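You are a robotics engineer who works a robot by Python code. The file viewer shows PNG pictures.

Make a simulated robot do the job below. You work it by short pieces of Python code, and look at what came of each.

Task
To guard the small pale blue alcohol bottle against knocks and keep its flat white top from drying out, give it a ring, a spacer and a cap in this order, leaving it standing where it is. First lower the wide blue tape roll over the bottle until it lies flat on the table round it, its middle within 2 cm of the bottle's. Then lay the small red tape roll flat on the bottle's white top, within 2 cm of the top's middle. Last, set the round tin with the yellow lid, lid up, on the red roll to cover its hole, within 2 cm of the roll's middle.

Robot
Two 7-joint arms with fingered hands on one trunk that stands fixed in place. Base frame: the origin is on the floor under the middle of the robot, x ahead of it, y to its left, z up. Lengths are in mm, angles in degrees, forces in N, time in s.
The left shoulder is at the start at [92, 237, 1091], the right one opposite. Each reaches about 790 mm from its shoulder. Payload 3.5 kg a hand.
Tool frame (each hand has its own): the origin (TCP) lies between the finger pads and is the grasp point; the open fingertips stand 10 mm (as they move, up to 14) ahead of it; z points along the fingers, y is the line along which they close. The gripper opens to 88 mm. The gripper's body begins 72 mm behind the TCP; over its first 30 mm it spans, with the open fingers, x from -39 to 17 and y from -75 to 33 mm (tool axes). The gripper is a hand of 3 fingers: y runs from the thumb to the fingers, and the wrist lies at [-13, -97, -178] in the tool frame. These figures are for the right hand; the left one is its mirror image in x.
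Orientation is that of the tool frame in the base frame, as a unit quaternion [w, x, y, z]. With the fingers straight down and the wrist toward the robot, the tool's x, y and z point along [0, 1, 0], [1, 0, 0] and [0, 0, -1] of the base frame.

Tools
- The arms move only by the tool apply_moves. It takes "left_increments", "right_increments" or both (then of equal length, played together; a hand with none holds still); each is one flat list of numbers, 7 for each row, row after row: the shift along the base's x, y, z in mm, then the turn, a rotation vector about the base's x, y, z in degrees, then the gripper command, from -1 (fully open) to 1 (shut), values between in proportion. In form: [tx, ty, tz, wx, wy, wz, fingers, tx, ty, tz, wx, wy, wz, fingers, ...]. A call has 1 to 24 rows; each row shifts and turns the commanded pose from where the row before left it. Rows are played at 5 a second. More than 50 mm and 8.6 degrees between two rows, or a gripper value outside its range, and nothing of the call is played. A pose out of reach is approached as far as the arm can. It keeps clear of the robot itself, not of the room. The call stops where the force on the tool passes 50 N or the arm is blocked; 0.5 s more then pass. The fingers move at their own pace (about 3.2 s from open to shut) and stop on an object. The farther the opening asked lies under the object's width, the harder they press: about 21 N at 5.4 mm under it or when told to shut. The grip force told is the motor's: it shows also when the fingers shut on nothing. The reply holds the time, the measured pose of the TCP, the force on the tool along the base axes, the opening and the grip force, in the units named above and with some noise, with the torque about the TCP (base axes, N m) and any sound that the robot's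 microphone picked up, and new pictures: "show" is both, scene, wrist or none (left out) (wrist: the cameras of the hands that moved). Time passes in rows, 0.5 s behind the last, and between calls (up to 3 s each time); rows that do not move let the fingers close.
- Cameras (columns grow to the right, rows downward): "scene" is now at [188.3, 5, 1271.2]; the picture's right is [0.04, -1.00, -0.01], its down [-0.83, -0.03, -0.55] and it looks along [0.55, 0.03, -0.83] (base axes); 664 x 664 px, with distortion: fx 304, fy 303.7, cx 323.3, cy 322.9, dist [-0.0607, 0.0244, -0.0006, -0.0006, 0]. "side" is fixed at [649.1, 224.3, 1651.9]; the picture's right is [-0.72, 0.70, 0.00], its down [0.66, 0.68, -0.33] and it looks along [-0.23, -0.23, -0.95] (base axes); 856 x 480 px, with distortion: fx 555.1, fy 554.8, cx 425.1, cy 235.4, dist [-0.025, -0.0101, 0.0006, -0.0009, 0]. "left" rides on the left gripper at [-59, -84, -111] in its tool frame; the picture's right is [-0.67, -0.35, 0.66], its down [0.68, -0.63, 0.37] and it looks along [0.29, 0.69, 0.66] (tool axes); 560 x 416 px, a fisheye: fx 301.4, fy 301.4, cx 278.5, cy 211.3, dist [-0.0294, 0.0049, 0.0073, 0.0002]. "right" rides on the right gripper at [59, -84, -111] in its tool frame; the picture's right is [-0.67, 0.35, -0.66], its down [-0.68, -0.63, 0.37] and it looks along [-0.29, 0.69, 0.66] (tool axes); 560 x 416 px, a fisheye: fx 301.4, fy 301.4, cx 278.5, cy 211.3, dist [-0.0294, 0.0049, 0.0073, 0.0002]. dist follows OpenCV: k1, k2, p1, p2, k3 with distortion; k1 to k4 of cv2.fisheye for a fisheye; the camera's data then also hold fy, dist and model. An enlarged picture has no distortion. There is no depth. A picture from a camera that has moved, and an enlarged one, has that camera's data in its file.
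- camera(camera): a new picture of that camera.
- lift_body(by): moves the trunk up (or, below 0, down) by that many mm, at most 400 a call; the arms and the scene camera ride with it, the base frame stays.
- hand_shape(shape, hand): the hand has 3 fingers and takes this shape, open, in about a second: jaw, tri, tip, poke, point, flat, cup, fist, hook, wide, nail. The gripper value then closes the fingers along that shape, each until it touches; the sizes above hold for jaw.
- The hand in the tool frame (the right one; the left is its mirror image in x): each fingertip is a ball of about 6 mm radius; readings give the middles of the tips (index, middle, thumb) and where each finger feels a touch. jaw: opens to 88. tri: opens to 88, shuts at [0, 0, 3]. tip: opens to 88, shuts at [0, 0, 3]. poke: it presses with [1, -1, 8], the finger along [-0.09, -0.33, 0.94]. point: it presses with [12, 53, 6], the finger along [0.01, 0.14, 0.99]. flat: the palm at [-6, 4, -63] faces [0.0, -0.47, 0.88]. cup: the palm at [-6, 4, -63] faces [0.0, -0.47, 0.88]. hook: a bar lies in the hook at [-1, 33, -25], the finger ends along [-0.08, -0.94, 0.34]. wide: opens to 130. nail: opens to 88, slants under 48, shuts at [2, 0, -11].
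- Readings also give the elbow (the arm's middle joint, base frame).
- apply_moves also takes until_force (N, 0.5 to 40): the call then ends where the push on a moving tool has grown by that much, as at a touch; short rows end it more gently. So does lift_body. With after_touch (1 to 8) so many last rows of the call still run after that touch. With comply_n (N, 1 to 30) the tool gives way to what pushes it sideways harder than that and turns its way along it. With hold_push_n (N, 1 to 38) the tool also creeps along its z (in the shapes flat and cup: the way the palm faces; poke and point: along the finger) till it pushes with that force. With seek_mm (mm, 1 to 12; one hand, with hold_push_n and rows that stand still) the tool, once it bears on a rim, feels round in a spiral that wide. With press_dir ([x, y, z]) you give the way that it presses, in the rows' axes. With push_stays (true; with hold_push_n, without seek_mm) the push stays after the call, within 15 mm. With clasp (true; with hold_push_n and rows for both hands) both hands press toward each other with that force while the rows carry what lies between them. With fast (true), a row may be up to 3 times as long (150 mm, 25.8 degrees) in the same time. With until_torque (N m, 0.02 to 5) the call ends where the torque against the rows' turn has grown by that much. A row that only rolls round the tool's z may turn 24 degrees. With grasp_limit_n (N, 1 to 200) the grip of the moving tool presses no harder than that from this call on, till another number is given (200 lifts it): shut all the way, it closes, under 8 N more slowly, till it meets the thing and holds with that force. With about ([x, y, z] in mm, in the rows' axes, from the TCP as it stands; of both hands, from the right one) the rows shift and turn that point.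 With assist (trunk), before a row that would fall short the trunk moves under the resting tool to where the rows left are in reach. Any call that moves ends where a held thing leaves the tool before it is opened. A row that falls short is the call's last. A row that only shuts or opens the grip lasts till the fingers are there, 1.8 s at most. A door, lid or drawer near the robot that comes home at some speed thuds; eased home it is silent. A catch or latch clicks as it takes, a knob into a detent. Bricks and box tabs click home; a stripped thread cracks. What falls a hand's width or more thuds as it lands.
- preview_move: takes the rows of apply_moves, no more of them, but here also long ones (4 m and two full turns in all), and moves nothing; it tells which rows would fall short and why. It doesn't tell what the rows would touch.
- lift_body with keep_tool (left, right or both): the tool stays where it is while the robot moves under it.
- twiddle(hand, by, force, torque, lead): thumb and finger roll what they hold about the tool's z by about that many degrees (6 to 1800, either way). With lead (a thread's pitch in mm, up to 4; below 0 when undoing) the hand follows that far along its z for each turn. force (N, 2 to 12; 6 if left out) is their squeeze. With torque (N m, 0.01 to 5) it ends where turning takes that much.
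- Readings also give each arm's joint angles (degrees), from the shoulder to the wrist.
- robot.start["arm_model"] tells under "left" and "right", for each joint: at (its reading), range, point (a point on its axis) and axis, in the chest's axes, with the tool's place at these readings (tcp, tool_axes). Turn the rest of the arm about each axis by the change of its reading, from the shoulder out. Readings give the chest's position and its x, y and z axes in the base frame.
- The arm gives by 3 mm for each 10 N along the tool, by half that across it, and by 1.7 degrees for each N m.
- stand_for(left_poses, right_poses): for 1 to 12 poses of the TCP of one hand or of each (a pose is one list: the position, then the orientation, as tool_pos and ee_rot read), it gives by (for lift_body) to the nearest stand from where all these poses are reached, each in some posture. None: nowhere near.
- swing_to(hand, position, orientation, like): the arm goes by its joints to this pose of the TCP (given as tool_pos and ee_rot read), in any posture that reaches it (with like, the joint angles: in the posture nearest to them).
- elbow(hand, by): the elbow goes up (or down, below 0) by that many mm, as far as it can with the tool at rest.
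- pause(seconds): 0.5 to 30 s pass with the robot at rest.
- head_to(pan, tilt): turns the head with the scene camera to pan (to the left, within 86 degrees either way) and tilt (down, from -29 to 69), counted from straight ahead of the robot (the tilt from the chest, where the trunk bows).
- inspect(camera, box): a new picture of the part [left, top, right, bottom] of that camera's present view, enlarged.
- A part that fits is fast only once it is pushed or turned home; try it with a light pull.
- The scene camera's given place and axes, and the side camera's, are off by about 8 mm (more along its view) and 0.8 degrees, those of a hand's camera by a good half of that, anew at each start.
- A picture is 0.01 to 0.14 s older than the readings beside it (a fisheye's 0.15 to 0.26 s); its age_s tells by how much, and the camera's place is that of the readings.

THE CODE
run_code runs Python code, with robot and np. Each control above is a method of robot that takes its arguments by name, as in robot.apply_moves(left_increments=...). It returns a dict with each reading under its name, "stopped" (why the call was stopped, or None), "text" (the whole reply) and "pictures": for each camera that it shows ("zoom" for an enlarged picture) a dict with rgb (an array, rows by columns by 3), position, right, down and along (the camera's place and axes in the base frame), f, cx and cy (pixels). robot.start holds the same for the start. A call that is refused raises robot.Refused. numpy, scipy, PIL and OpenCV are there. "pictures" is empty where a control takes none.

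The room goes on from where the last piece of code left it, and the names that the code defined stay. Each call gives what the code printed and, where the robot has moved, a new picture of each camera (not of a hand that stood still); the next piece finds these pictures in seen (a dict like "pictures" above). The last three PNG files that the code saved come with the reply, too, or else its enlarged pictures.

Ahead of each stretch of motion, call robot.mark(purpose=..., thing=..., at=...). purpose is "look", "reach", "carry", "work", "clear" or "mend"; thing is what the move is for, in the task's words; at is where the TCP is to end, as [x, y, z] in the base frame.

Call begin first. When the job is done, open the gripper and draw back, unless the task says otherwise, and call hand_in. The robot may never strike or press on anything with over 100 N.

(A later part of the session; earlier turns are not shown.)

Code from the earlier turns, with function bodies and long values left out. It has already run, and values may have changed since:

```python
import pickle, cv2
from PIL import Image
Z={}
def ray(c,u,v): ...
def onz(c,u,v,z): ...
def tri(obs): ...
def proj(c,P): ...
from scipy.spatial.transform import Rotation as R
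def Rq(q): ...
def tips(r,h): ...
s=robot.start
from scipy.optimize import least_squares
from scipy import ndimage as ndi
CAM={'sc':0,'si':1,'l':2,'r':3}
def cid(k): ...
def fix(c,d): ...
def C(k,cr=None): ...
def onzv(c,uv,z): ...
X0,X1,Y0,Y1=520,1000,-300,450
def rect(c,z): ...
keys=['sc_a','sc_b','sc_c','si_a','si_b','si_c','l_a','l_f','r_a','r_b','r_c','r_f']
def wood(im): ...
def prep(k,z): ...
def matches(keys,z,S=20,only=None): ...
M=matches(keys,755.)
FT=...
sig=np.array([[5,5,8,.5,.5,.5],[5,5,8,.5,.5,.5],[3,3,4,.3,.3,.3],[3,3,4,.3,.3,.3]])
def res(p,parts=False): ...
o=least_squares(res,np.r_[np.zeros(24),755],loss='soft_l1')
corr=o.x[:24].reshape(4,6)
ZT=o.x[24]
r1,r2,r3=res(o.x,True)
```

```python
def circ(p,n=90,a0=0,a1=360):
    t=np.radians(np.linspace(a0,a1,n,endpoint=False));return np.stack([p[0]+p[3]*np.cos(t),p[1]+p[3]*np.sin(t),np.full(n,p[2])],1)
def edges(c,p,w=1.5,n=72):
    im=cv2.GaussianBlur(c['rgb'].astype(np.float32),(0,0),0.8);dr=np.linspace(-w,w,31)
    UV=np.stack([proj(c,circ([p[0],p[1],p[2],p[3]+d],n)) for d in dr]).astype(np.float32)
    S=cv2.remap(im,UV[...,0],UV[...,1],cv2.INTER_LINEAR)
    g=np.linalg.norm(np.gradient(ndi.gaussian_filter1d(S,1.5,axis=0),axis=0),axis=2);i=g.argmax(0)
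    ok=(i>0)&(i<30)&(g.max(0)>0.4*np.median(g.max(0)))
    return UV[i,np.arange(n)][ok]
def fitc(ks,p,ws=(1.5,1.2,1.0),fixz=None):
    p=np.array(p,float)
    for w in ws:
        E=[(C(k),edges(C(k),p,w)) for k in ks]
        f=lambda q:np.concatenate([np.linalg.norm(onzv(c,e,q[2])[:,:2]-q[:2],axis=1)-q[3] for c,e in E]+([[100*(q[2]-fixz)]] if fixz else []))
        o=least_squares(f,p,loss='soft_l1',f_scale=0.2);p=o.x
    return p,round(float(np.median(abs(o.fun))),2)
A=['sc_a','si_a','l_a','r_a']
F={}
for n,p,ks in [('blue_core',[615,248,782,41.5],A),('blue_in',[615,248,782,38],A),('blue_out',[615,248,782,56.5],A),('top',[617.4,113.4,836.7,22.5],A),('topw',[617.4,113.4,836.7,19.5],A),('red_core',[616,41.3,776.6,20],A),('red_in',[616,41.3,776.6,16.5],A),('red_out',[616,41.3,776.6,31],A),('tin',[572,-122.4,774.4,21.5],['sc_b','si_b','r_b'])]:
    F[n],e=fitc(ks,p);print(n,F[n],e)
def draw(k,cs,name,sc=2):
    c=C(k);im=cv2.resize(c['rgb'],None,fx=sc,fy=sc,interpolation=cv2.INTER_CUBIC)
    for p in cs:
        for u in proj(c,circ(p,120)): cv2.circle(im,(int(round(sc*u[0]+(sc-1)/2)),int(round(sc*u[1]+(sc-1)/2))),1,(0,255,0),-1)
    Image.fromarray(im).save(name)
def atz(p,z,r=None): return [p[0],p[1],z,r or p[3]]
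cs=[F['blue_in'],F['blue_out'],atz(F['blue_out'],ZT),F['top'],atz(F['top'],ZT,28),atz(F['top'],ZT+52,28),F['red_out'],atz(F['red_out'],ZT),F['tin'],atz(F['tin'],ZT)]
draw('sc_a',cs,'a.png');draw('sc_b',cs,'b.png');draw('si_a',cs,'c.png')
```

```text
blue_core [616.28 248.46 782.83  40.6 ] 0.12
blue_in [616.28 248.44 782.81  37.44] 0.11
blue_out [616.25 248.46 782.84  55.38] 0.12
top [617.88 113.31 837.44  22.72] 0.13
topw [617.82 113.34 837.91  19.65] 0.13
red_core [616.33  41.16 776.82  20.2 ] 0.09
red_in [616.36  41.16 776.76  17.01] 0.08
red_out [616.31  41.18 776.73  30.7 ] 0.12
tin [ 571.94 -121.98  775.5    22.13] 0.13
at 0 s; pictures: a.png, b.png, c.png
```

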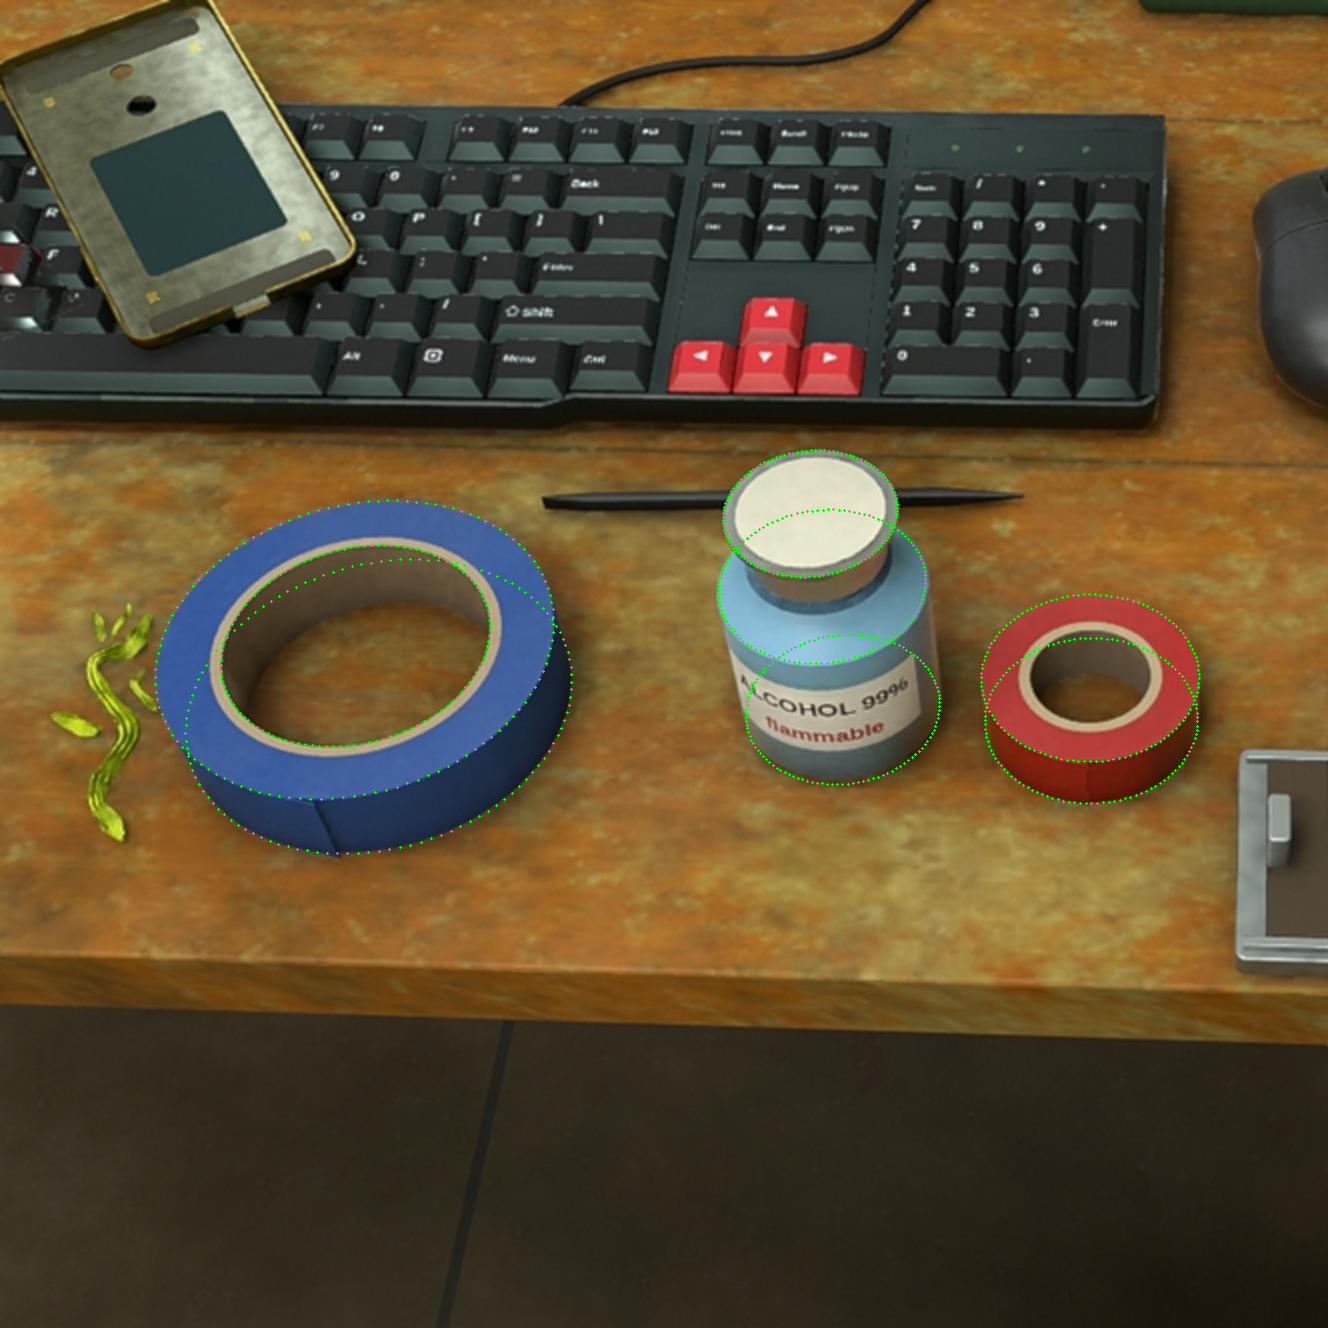

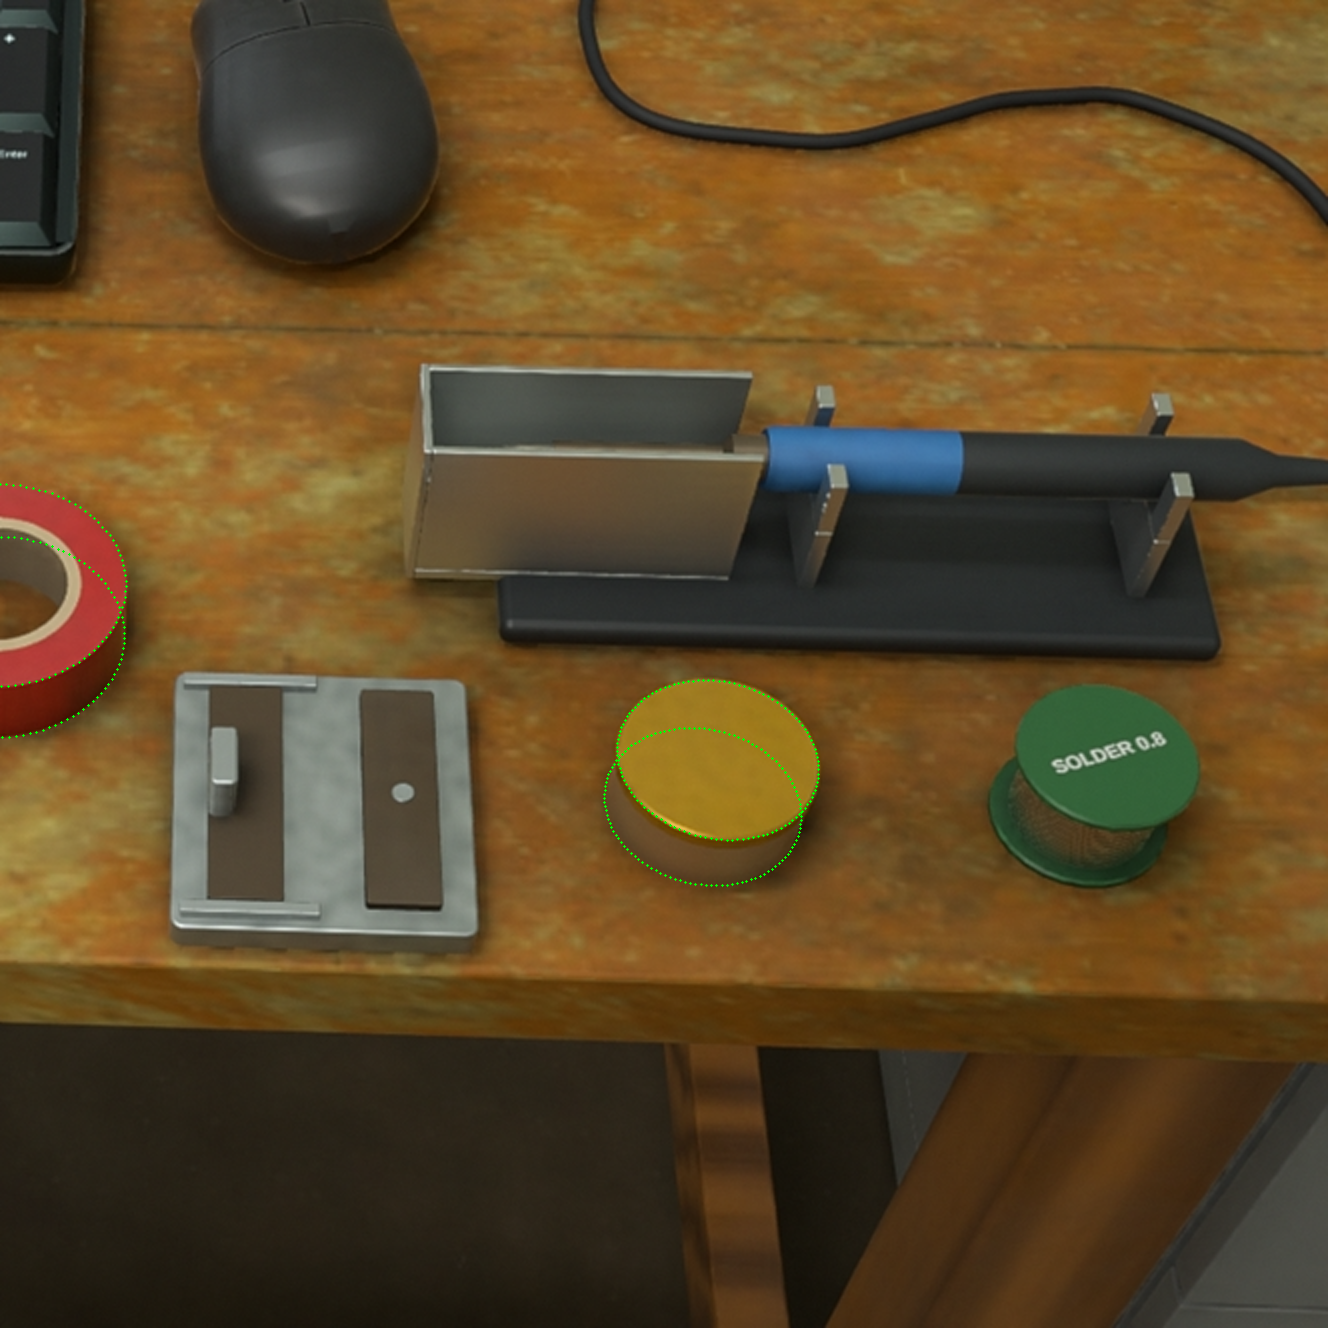

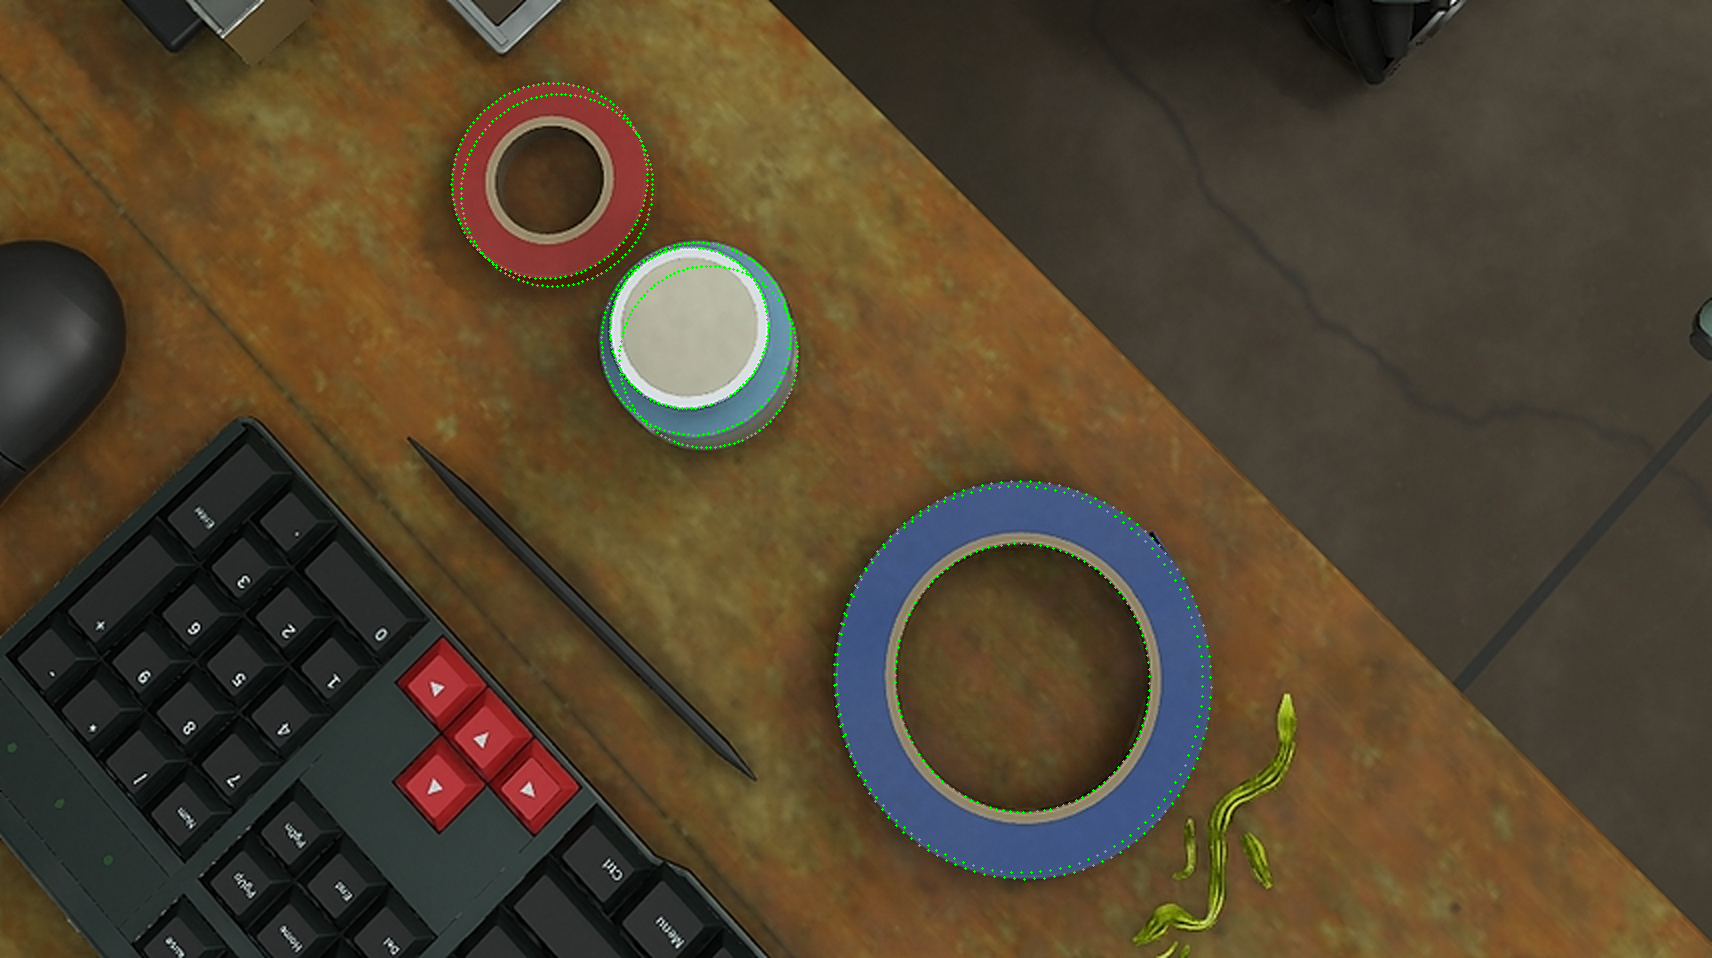

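```python
R0=R.from_matrix(np.array([[0,1,0],[1,0,0],[0,0,-1.]]).T)
def ori(yaw=0,tilt=0): return R.from_euler('z',yaw,degrees=True)*R.from_euler('x',tilt,degrees=True)*R0
def q_(r): x=r.as_quat(); return [float(x[3]),float(x[0]),float(x[1]),float(x[2])]
from scipy.special import comb
def rows(p0,r0,pts,r1,n,g,ease=True):
    P=np.array([p0]+list(pts),float);m=len(P)-1
    tt=np.linspace(0,1,400);B=sum(comb(m,i)*(tt**i*(1-tt)**(m-i))[:,None]*P[i] for i in range(m+1))
    L=np.r_[0,np.cumsum(np.linalg.norm(np.diff(B,axis=0),axis=1))];L=L/L[-1] if L[-1]>1e-6 else tt
    t=np.linspace(0,1,n+1);u=0.25*t+0.75*(1-np.cos(np.pi*t))/2 if ease else t
    X=np.stack([np.interp(u,L,B[:,i]) for i in range(3)],1)
    w=np.degrees((r1*r0.inv()).as_rotvec())
    return [float(v) for i in range(n) for v in [*(X[i+1]-X[i]),*(w*(u[i+1]-u[i])),g]]
def pose(r,h): return np.array(r[h+'_tool_pos'],float),Rq(r[h+'_ee_rot'])
RL=ori(30,-45);RR=ori(20);RT=ori(45)
print(RL.as_matrix())
print(robot.stand_for(left_poses=[[616,245,770]+q_(RL),[618,110,870]+q_(RL),[618,110,770]+q_(RL)],right_poses=[[616,41,772]+q_(RR),[618,113,870]+q_(RR),[572,-122,772]+q_(RT),[618,113,890]+q_(RT)][:3])['text'])
p,r=pose(s,'right')
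def seq(p,r,L):
    out=[]
    for p1,r1 in L:
        out+=rows(p,r,[p1],r1,2,-1,False);p,r=p1,r1
    return out
print(robot.preview_move(right_increments=seq(p,r,[([616,41,830],RR),([616,41,772],RR),([605,-30,880],RR),([618,113,870],RR),([618,113,900],RR),([572,-122,850],RT),([572,-122,772],RT),([572,-122,880],RT),([618,113,890],RT)]))['text'])
p,r=pose(s,'left')
print(robot.preview_move(left_increments=seq(p,r,[([616,245,830],RL),([616,245,770],RL),([616,245,870],RL),([618,110,870],RL),([618,110,770],RL),([580,180,850],RL)]))['text'])
c=C('sc_b')
print('stand base',onz(c,250,321,ZT),onz(c,608,328,ZT),'holder',onz(c,234,341,ZT+8),onz(c,88,337,ZT+8),onz(c,238,474,ZT))
print('shield',tri([(c,382,227),(C('si_b'),276,283)]),'post',tri([(c,419,238),(C('si_b'),253,262)]),'spool',tri([(c,553,378),(C('si_b'),289,115)]),'edge',onz(c,300,490,ZT))
print('kbd',onz(C('sc_a'),100,212,ZT),onz(C('sc_a'),500,213,ZT))
```

```text
[[-0.35  0.87  0.35]
 [ 0.61  0.5  -0.61]
 [-0.71  0.   -0.71]]
by: -100.0
every row is in reach
right fingertips at the last pose, as now bent (base frame): [[648.0, 149.0, 889.0], [659.0, 140.0, 888.0], [582.0, 76.0, 890.0]]
every row is in reach
left fingertips at the last pose, as now bent (base frame): [[623.0, 199.0, 854.0], [620.0, 207.0, 843.0], [535.0, 153.0, 851.0]]
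stand base [617.94 -78.58 757.88] [ 619.45 -246.48  757.88] holder [599.2  -69.25 765.88] [599.24  -1.88 765.88] [531.05 -68.97 757.88]
shield (array([ 632.8, -131.5,  808.1]), [0.4, 0.4]) post (array([ 633.8, -150. ,  800.5]), [0.1, 0.1]) spool (array([ 572.3, -206.1,  779.3]), [0.4, 0.4]) edge [523.65 -95.59 757.88]
kbd [726.93 330.16 757.88] [734.28  75.51 757.88]
at 0 s; pictures: scene, side
```

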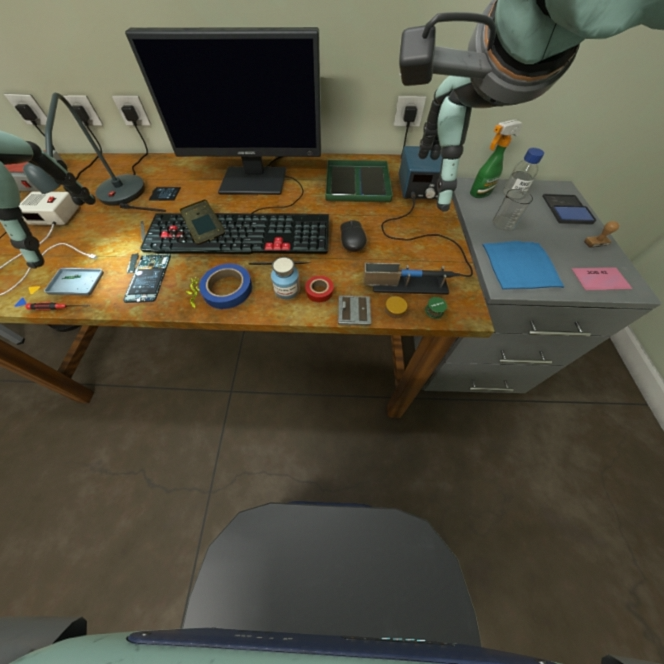

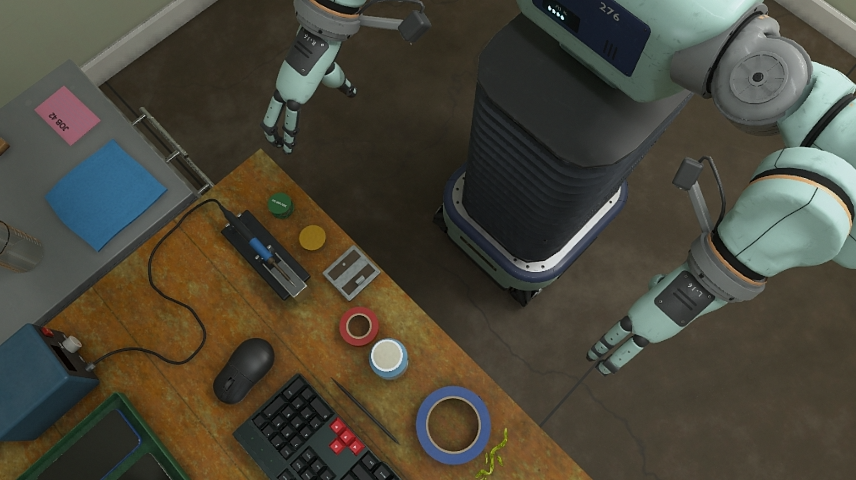

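```python
last=s
def rep(r,h):
    print('t',r['time'],'stopped',r['stopped'])
    for k in ('tool_pos','ee_rot','wrist_force','moment','width','grip_force','fingertips','joint angles','elbow'): print(' ',k,r.get(h+'_'+k))
    print(' ',{k:v for k,v in r.items() if k not in s or k=='chest position'})
def go(h,pts,r1,n,g,**kw):
    global last
    p,r=pose(last,h)
    last=robot.apply_moves(**{h+'_increments':rows(p,r,pts,r1,n,g)},**kw);rep(last,h);return last
robot.mark(purpose='reach',thing='small red tape roll',at=[616,42,772])
go('right',[[610,35,940],[616,42,812]],RR,14,-0.8)
Z['r_d']=robot.inspect(camera='right', box=[90,130,330,370])['pictures']['zoom']
Z['sc_d']=robot.inspect(camera='scene', box=[255,215,375,335])['pictures']['zoom']
Z['l_d']=robot.inspect(camera='left', box=[410,40,530,160])['pictures']['zoom']
s1=last
```

```text
t 3.8 stopped None
  tool_pos [616.1, 39.7, 812.6]
  ee_rot [-0.001, 0.574, 0.819, 0.0]
  wrist_force [0.5, -0.6, 0.3]
  moment [-0.02, -0.01, -0.05]
  width 81.7
  grip_force 0.1
  fingertips [[4.7, 44.1, 3.4], [-8.7, 45.1, 2.8], [-0.2, -46.8, 3.0]]
  joint angles [86.2, 26.2, -73.3, 76.3, 67.4, -71.6, 76.8]
  elbow [386.4, -256.8, 1029.2]
  {"right joints allow a turn about the tool's z of": [80.0, -80.0], 'chest position': [37.8, 0.2, 1091.0]}
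at 4 s; pictures: scene, right, side, 024_zoom.png, 025_zoom.png, 026_zoom.png
```

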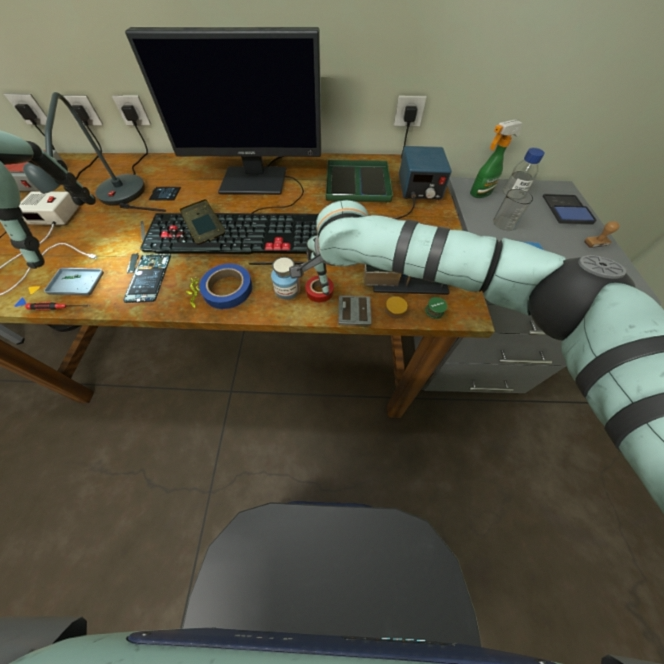

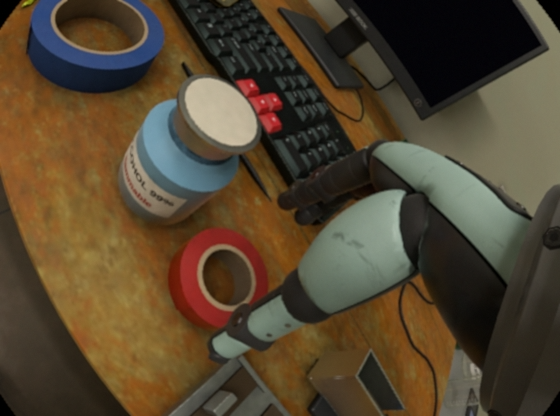

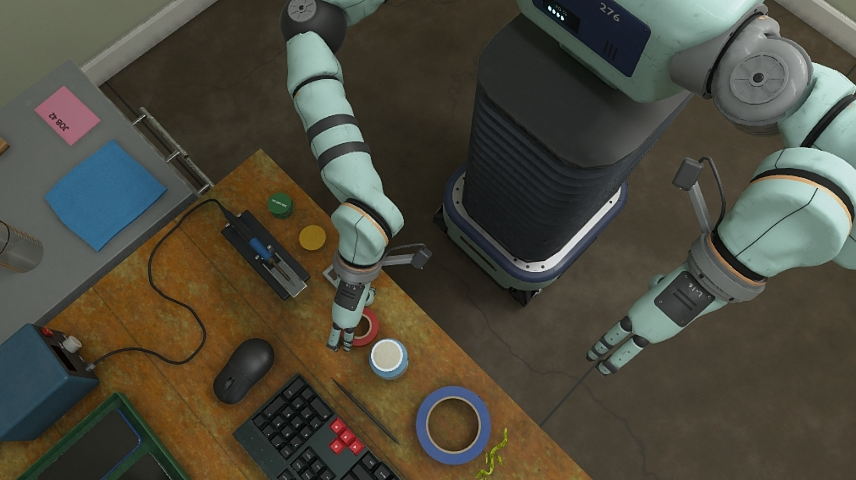

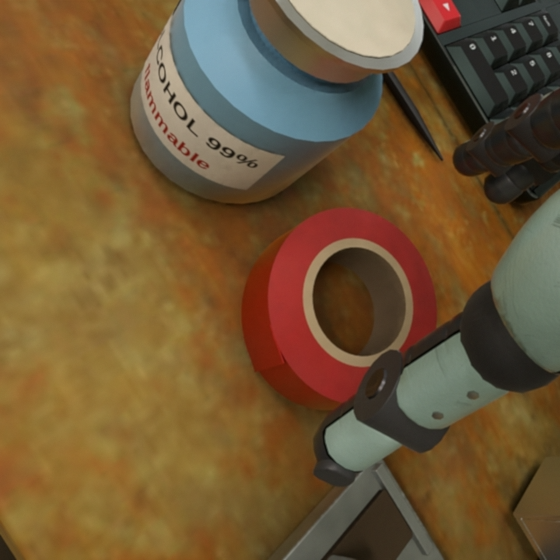

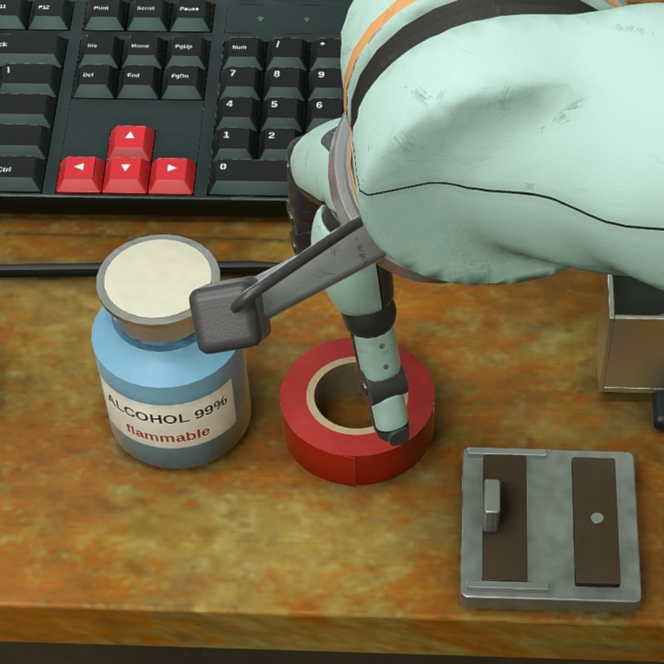

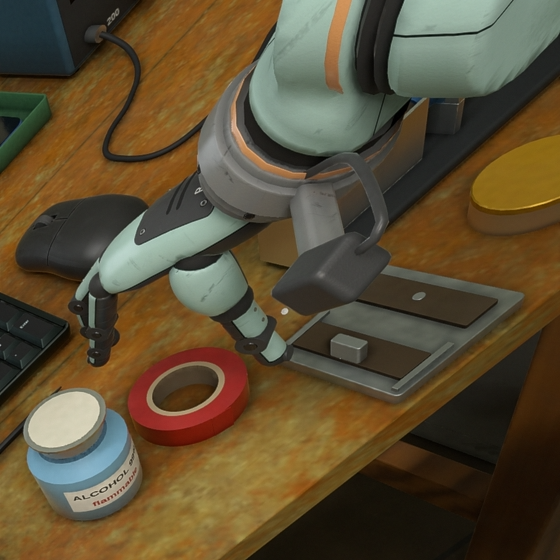

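```python
def drawt(k,cs,T,name,sc=2):
    c=C(k);im=cv2.resize(c['rgb'],None,fx=sc,fy=sc,interpolation=cv2.INTER_CUBIC);im=(255*(im/255.)**0.75).astype(np.uint8)
    for p in cs:
        for u in proj(c,p if np.ndim(p)==2 else circ(p,120)):
            if abs(u).max()<5000: cv2.circle(im,(int(round(sc*u[0]+(sc-1)/2)),int(round(sc*u[1]+(sc-1)/2))),1,(0,255,0),-1)
    for t in T:
        p=proj(c,t)[0];rr=6*c['f']/((t-c['position'])@c['along'])
        cv2.circle(im,(int(sc*p[0]+.5),int(sc*p[1]+.5)),int(sc*rr),(255,255,0),1)
    Image.fromarray(im).save(name)
M+=matches(keys+['r_d'],ZT,S=12,only=['r_d'])
print([(a,b,len(p)) for a,b,p,q in M if b=='r_d'])
CE=[]
def addc(n,ks,p=None,w=1.5):
    for k in ks: CE.append((n,k,edges(C(k),F[n] if p is None else p,w)))
for n in ('blue_core','top','red_core'): addc(n,A)
o=least_squares(res,np.r_[corr.ravel(),ZT],loss='soft_l1')
corr=o.x[:24].reshape(4,6);dz=o.x[24]-ZT;ZT=o.x[24];print(corr,ZT)
r1,r2,r3=res(o.x,True);print(np.median(abs(r1))*.5,r2)
for n in F:
    ks=['sc_b','si_b','r_b'] if n=='tin' else A
    F[n],e=fitc(ks,F[n]+[0,0,dz,0]);print(n,F[n],e)
cs=[F['top'],atz(F['top'],ZT,28),F['red_out'],F['red_core'],atz(F['red_out'],ZT)]
for k in ('r_d','l_d','sc_d'): drawt(k,cs,tips(s1,'right'),k+'.png')
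```

```text
[('sc_a', 'r_d', 4), ('l_a', 'r_d', 3), ('r_a', 'r_d', 4)]
[[ -8.45  -3.59 -10.54  -0.07   0.32   0.39]
 [  8.42  -9.38   6.81  -0.6   -0.41   0.84]
 [  0.28   3.52  -2.52   0.24  -0.15   0.25]
 [  0.09   1.88   0.75  -0.11   0.54   0.25]] 757.5565774723009
0.07033812128122463 [ 1.23  0.68  0.24 -0.68  3.78 -3.31  0.13  1.15  0.41  0.87 -0.95 -0.95  0.52  2.17  1.02  1.51 -0.9   1.9   1.75 -0.39  0.36 -0.65  2.6  -0.27]
blue_core [617.41 248.85 782.57  40.64] 0.13
blue_in [617.42 248.85 782.54  37.49] 0.14
blue_out [617.4  248.88 782.57  55.46] 0.13
top [618.23 113.55 837.27  22.75] 0.14
topw [618.18 113.59 837.74  19.67] 0.14
red_core [616.41  41.37 776.49  20.22] 0.11
red_in [616.42  41.37 776.48  17.02] 0.1
red_out [616.37  41.38 776.43  30.74] 0.13
tin [ 571.11 -121.69  775.17   22.16] 0.14
at 4 s; pictures: r_d.png, l_d.png, sc_d.png
```

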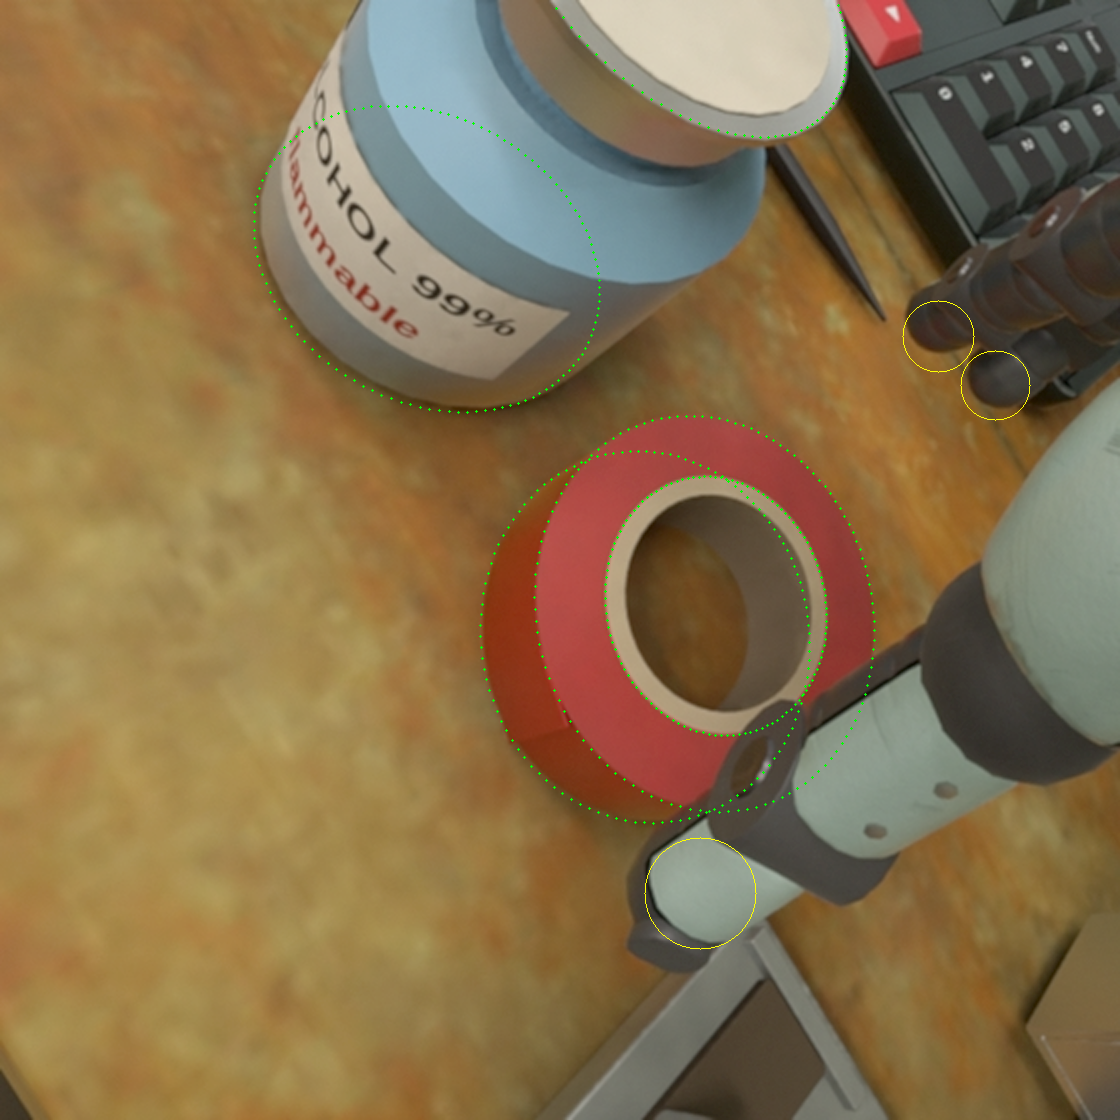

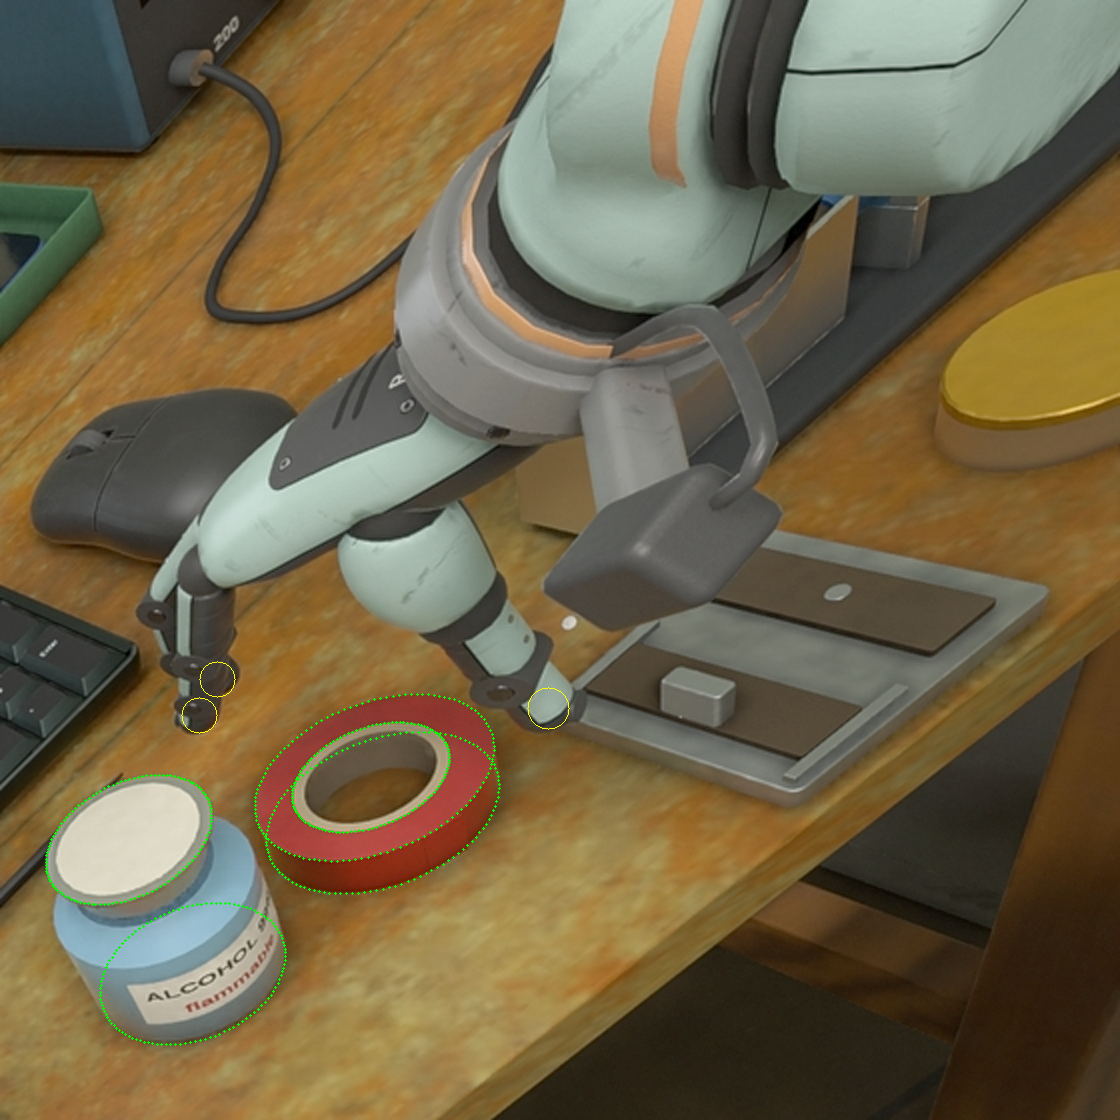

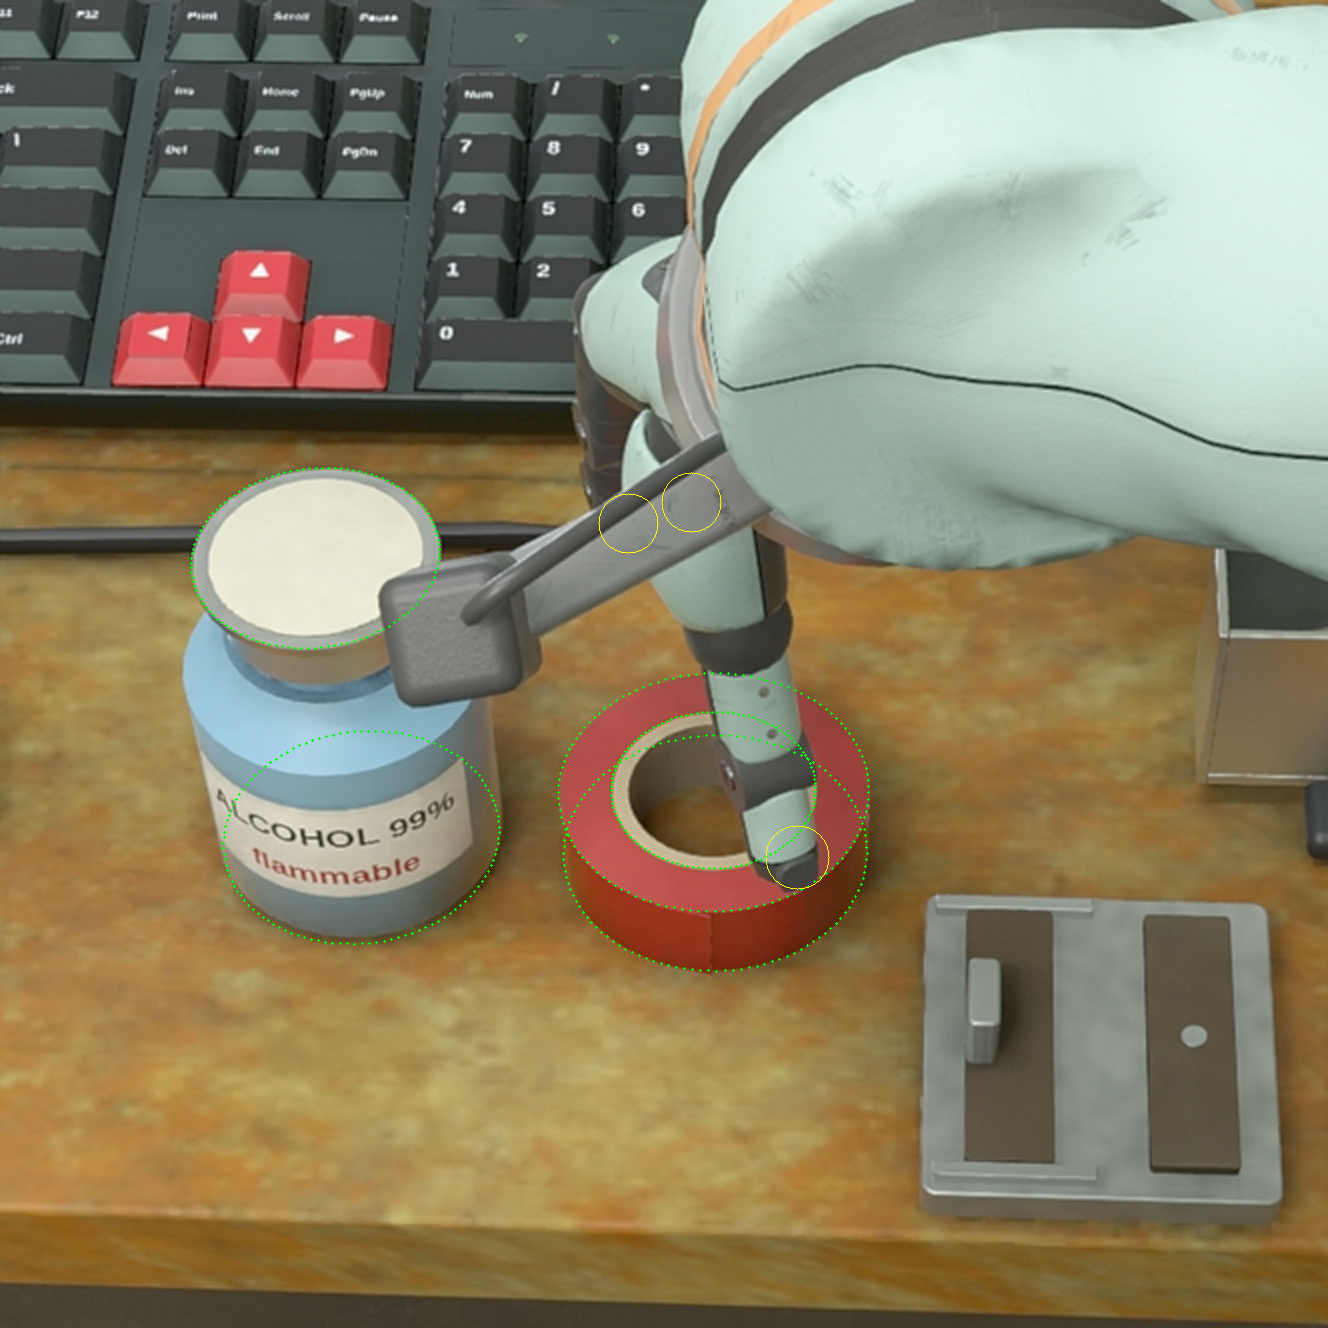

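```python
p,r=pose(last,'right')
rw=rows(p,r,[[616.3,41.5,773.8]],RR,5,-0.8)
last=robot.apply_moves(right_increments=rw+[0,0,0,0,0,0,-0.8]+[0,0,0,0,0,0,1],grasp_limit_n=10);rep(last,'right');print(last['text'])
Z['r_e']=robot.inspect(camera='right', box=[150,140,370,360])['pictures']['zoom']
Z['l_e']=robot.inspect(camera='left', box=[410,60,520,170])['pictures']['zoom']
```

```text
t 10.3 stopped None
  tool_pos [615.4, 42.3, 776.8]
  ee_rot [0.005, 0.575, 0.818, 0.003]
  wrist_force [0.3, 1.6, 3.9]
  moment [0.01, -0.19, 0.04]
  width 17.6
  grip_force 3.2
  fingertips [[4.9, 1.9, 3.0], [-8.8, 43.1, 1.9], [-1.2, -6.1, 2.2]]
  joint angles [83.0, 23.8, -74.5, 73.1, 61.7, -67.4, 76.4]
  elbow [382.9, -249.8, 1007.9]
  {'left_mean force': [-0.01, -0.1, -0.16], 'right_mean force': [0.08, 0.21, 5.46], 'right_touch': [None, [-11.2, 44.3, 8.3], None], "right joints allow a turn about the tool's z of": [70.0, -70.0], 'chest position': [37.5, 0.9, 1090.6]}
time: 10.3
left_tool_pos: [431.7, 300.0, 1079.8]
left_ee_rot: [0.0, 0.706, 0.708, -0.001]
left_wrist_force: [-0.5, 0.0, -0.2]
left_mean force: [-0.01, -0.1, -0.16]
left_moment: [-0.01, 0.0, 0.01]
left_width: 87.5
left_grip_force: 0.1
left_shape: jaw
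left_fingertips: [[-5.5, 48.8, 1.7], [9.1, 50.4, 2.7], [0.3, -50.5, 0.9]]
left_joint angles: [64.6, 103.0, -19.6, 129.7, 121.6, -97.5, 83.2]
left_elbow: [151.7, 519.2, 1179.1]
right_tool_pos: [615.4, 42.3, 776.8]
right_ee_rot: [0.005, 0.575, 0.818, 0.003]
right_wrist_force: [0.3, 1.6, 3.9]
right_mean force: [0.08, 0.21, 5.46]
right_moment: [0.01, -0.19, 0.04]
right_width: 17.6
right_grip_force: 3.2
right_shape: jaw
right_fingertips: [[4.9, 1.9, 3.0], [-8.8, 43.1, 1.9], [-1.2, -6.1, 2.2]]
right_touch: [-, [-11.2, 44.3, 8.3], -]
right_joint angles: [83.0, 23.8, -74.5, 73.1, 61.7, -67.4, 76.4]
right_elbow: [382.9, -249.8, 1007.9]
right joints allow a turn about the tool's z of: [70.0, -70.0]
trunk travel left (down, up): [-172.0, 283.0]
chest position: [37.5, 0.9, 1090.6]
chest axes: [[0.9771, -0.0003, -0.2129], [0.0, 1.0, -0.0014], [0.2129, 0.0013, 0.9771]]
head pan, tilt: [2.6, 44.1]
at 11 s; pictures: scene, right, side, 029_zoom.png, 030_zoom.png
```

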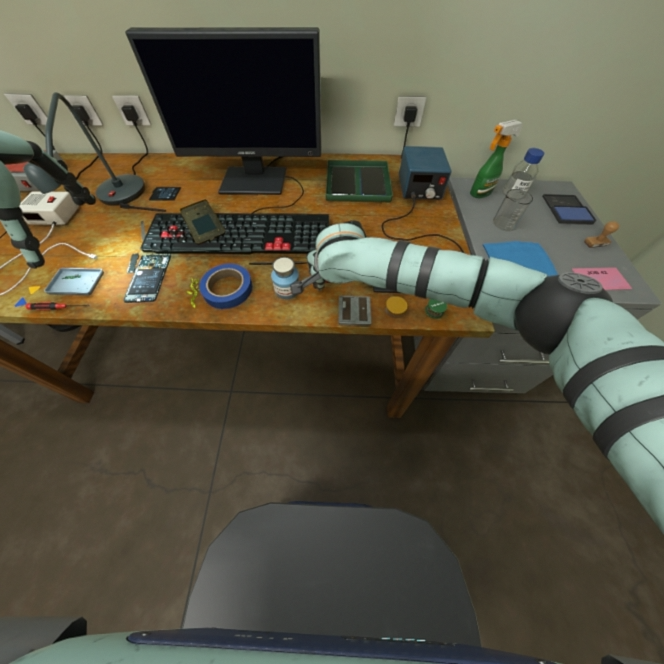

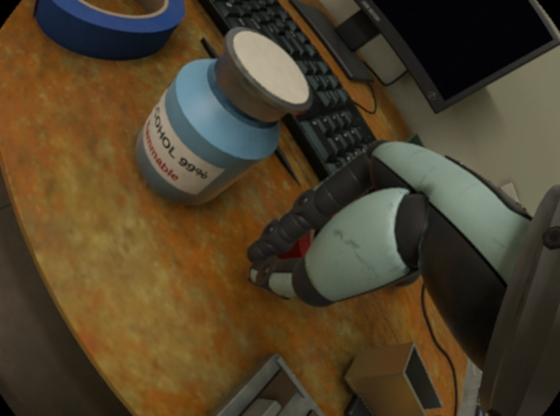

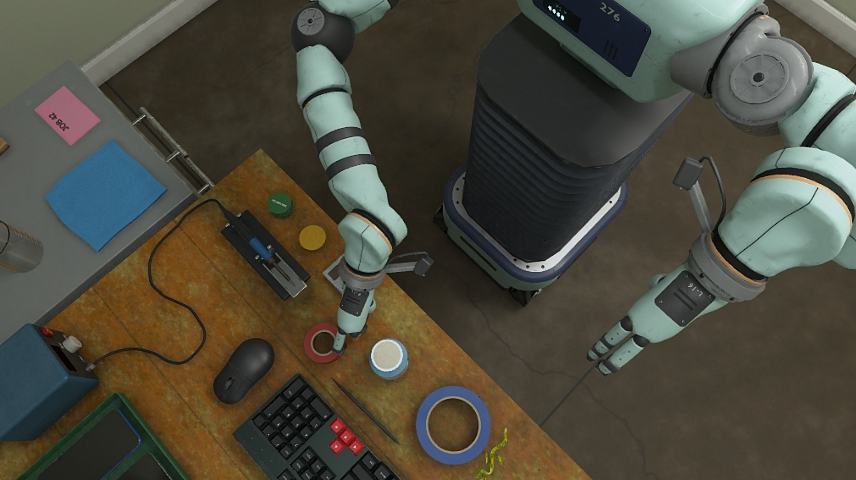

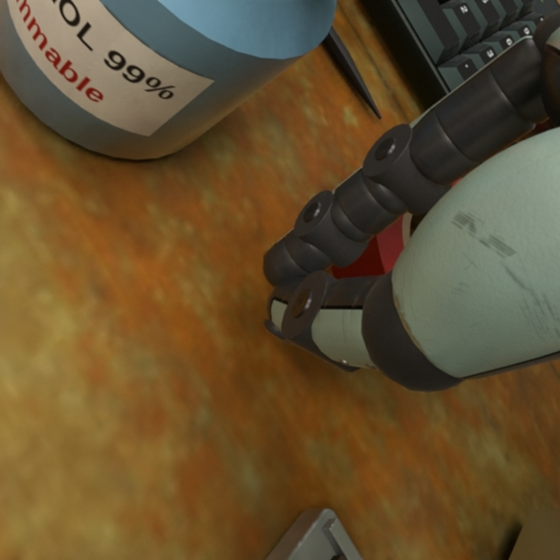

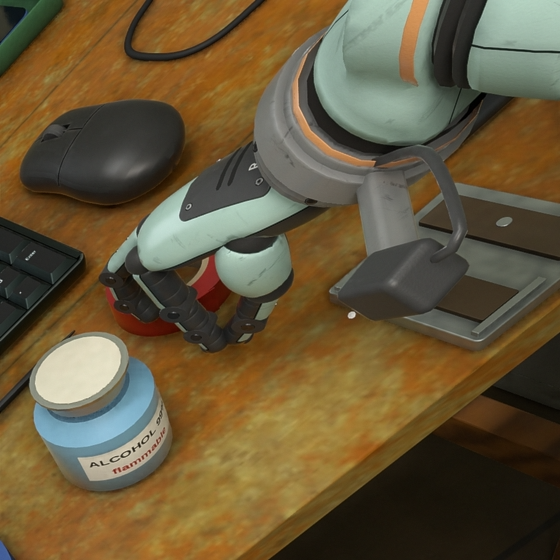

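```python
s2=last
Z['si_e']=robot.inspect(camera='side', box=[280,295,420,385])['pictures']['zoom']
Z['l_e2']=robot.inspect(camera='left', box=[425,85,485,145])['pictures']['zoom']
Z['sc_e']=robot.inspect(camera='scene', box=[265,230,365,330])['pictures']['zoom']
cs=[F['top'],atz(F['top'],ZT,28),F['red_out']]
for k in ('si_e','l_e2','r_e'): drawt(k,cs,tips(s2,'right'),k+'.png')
```

```text
at 13 s; pictures: si_e.png, l_e2.png, r_e.png
```

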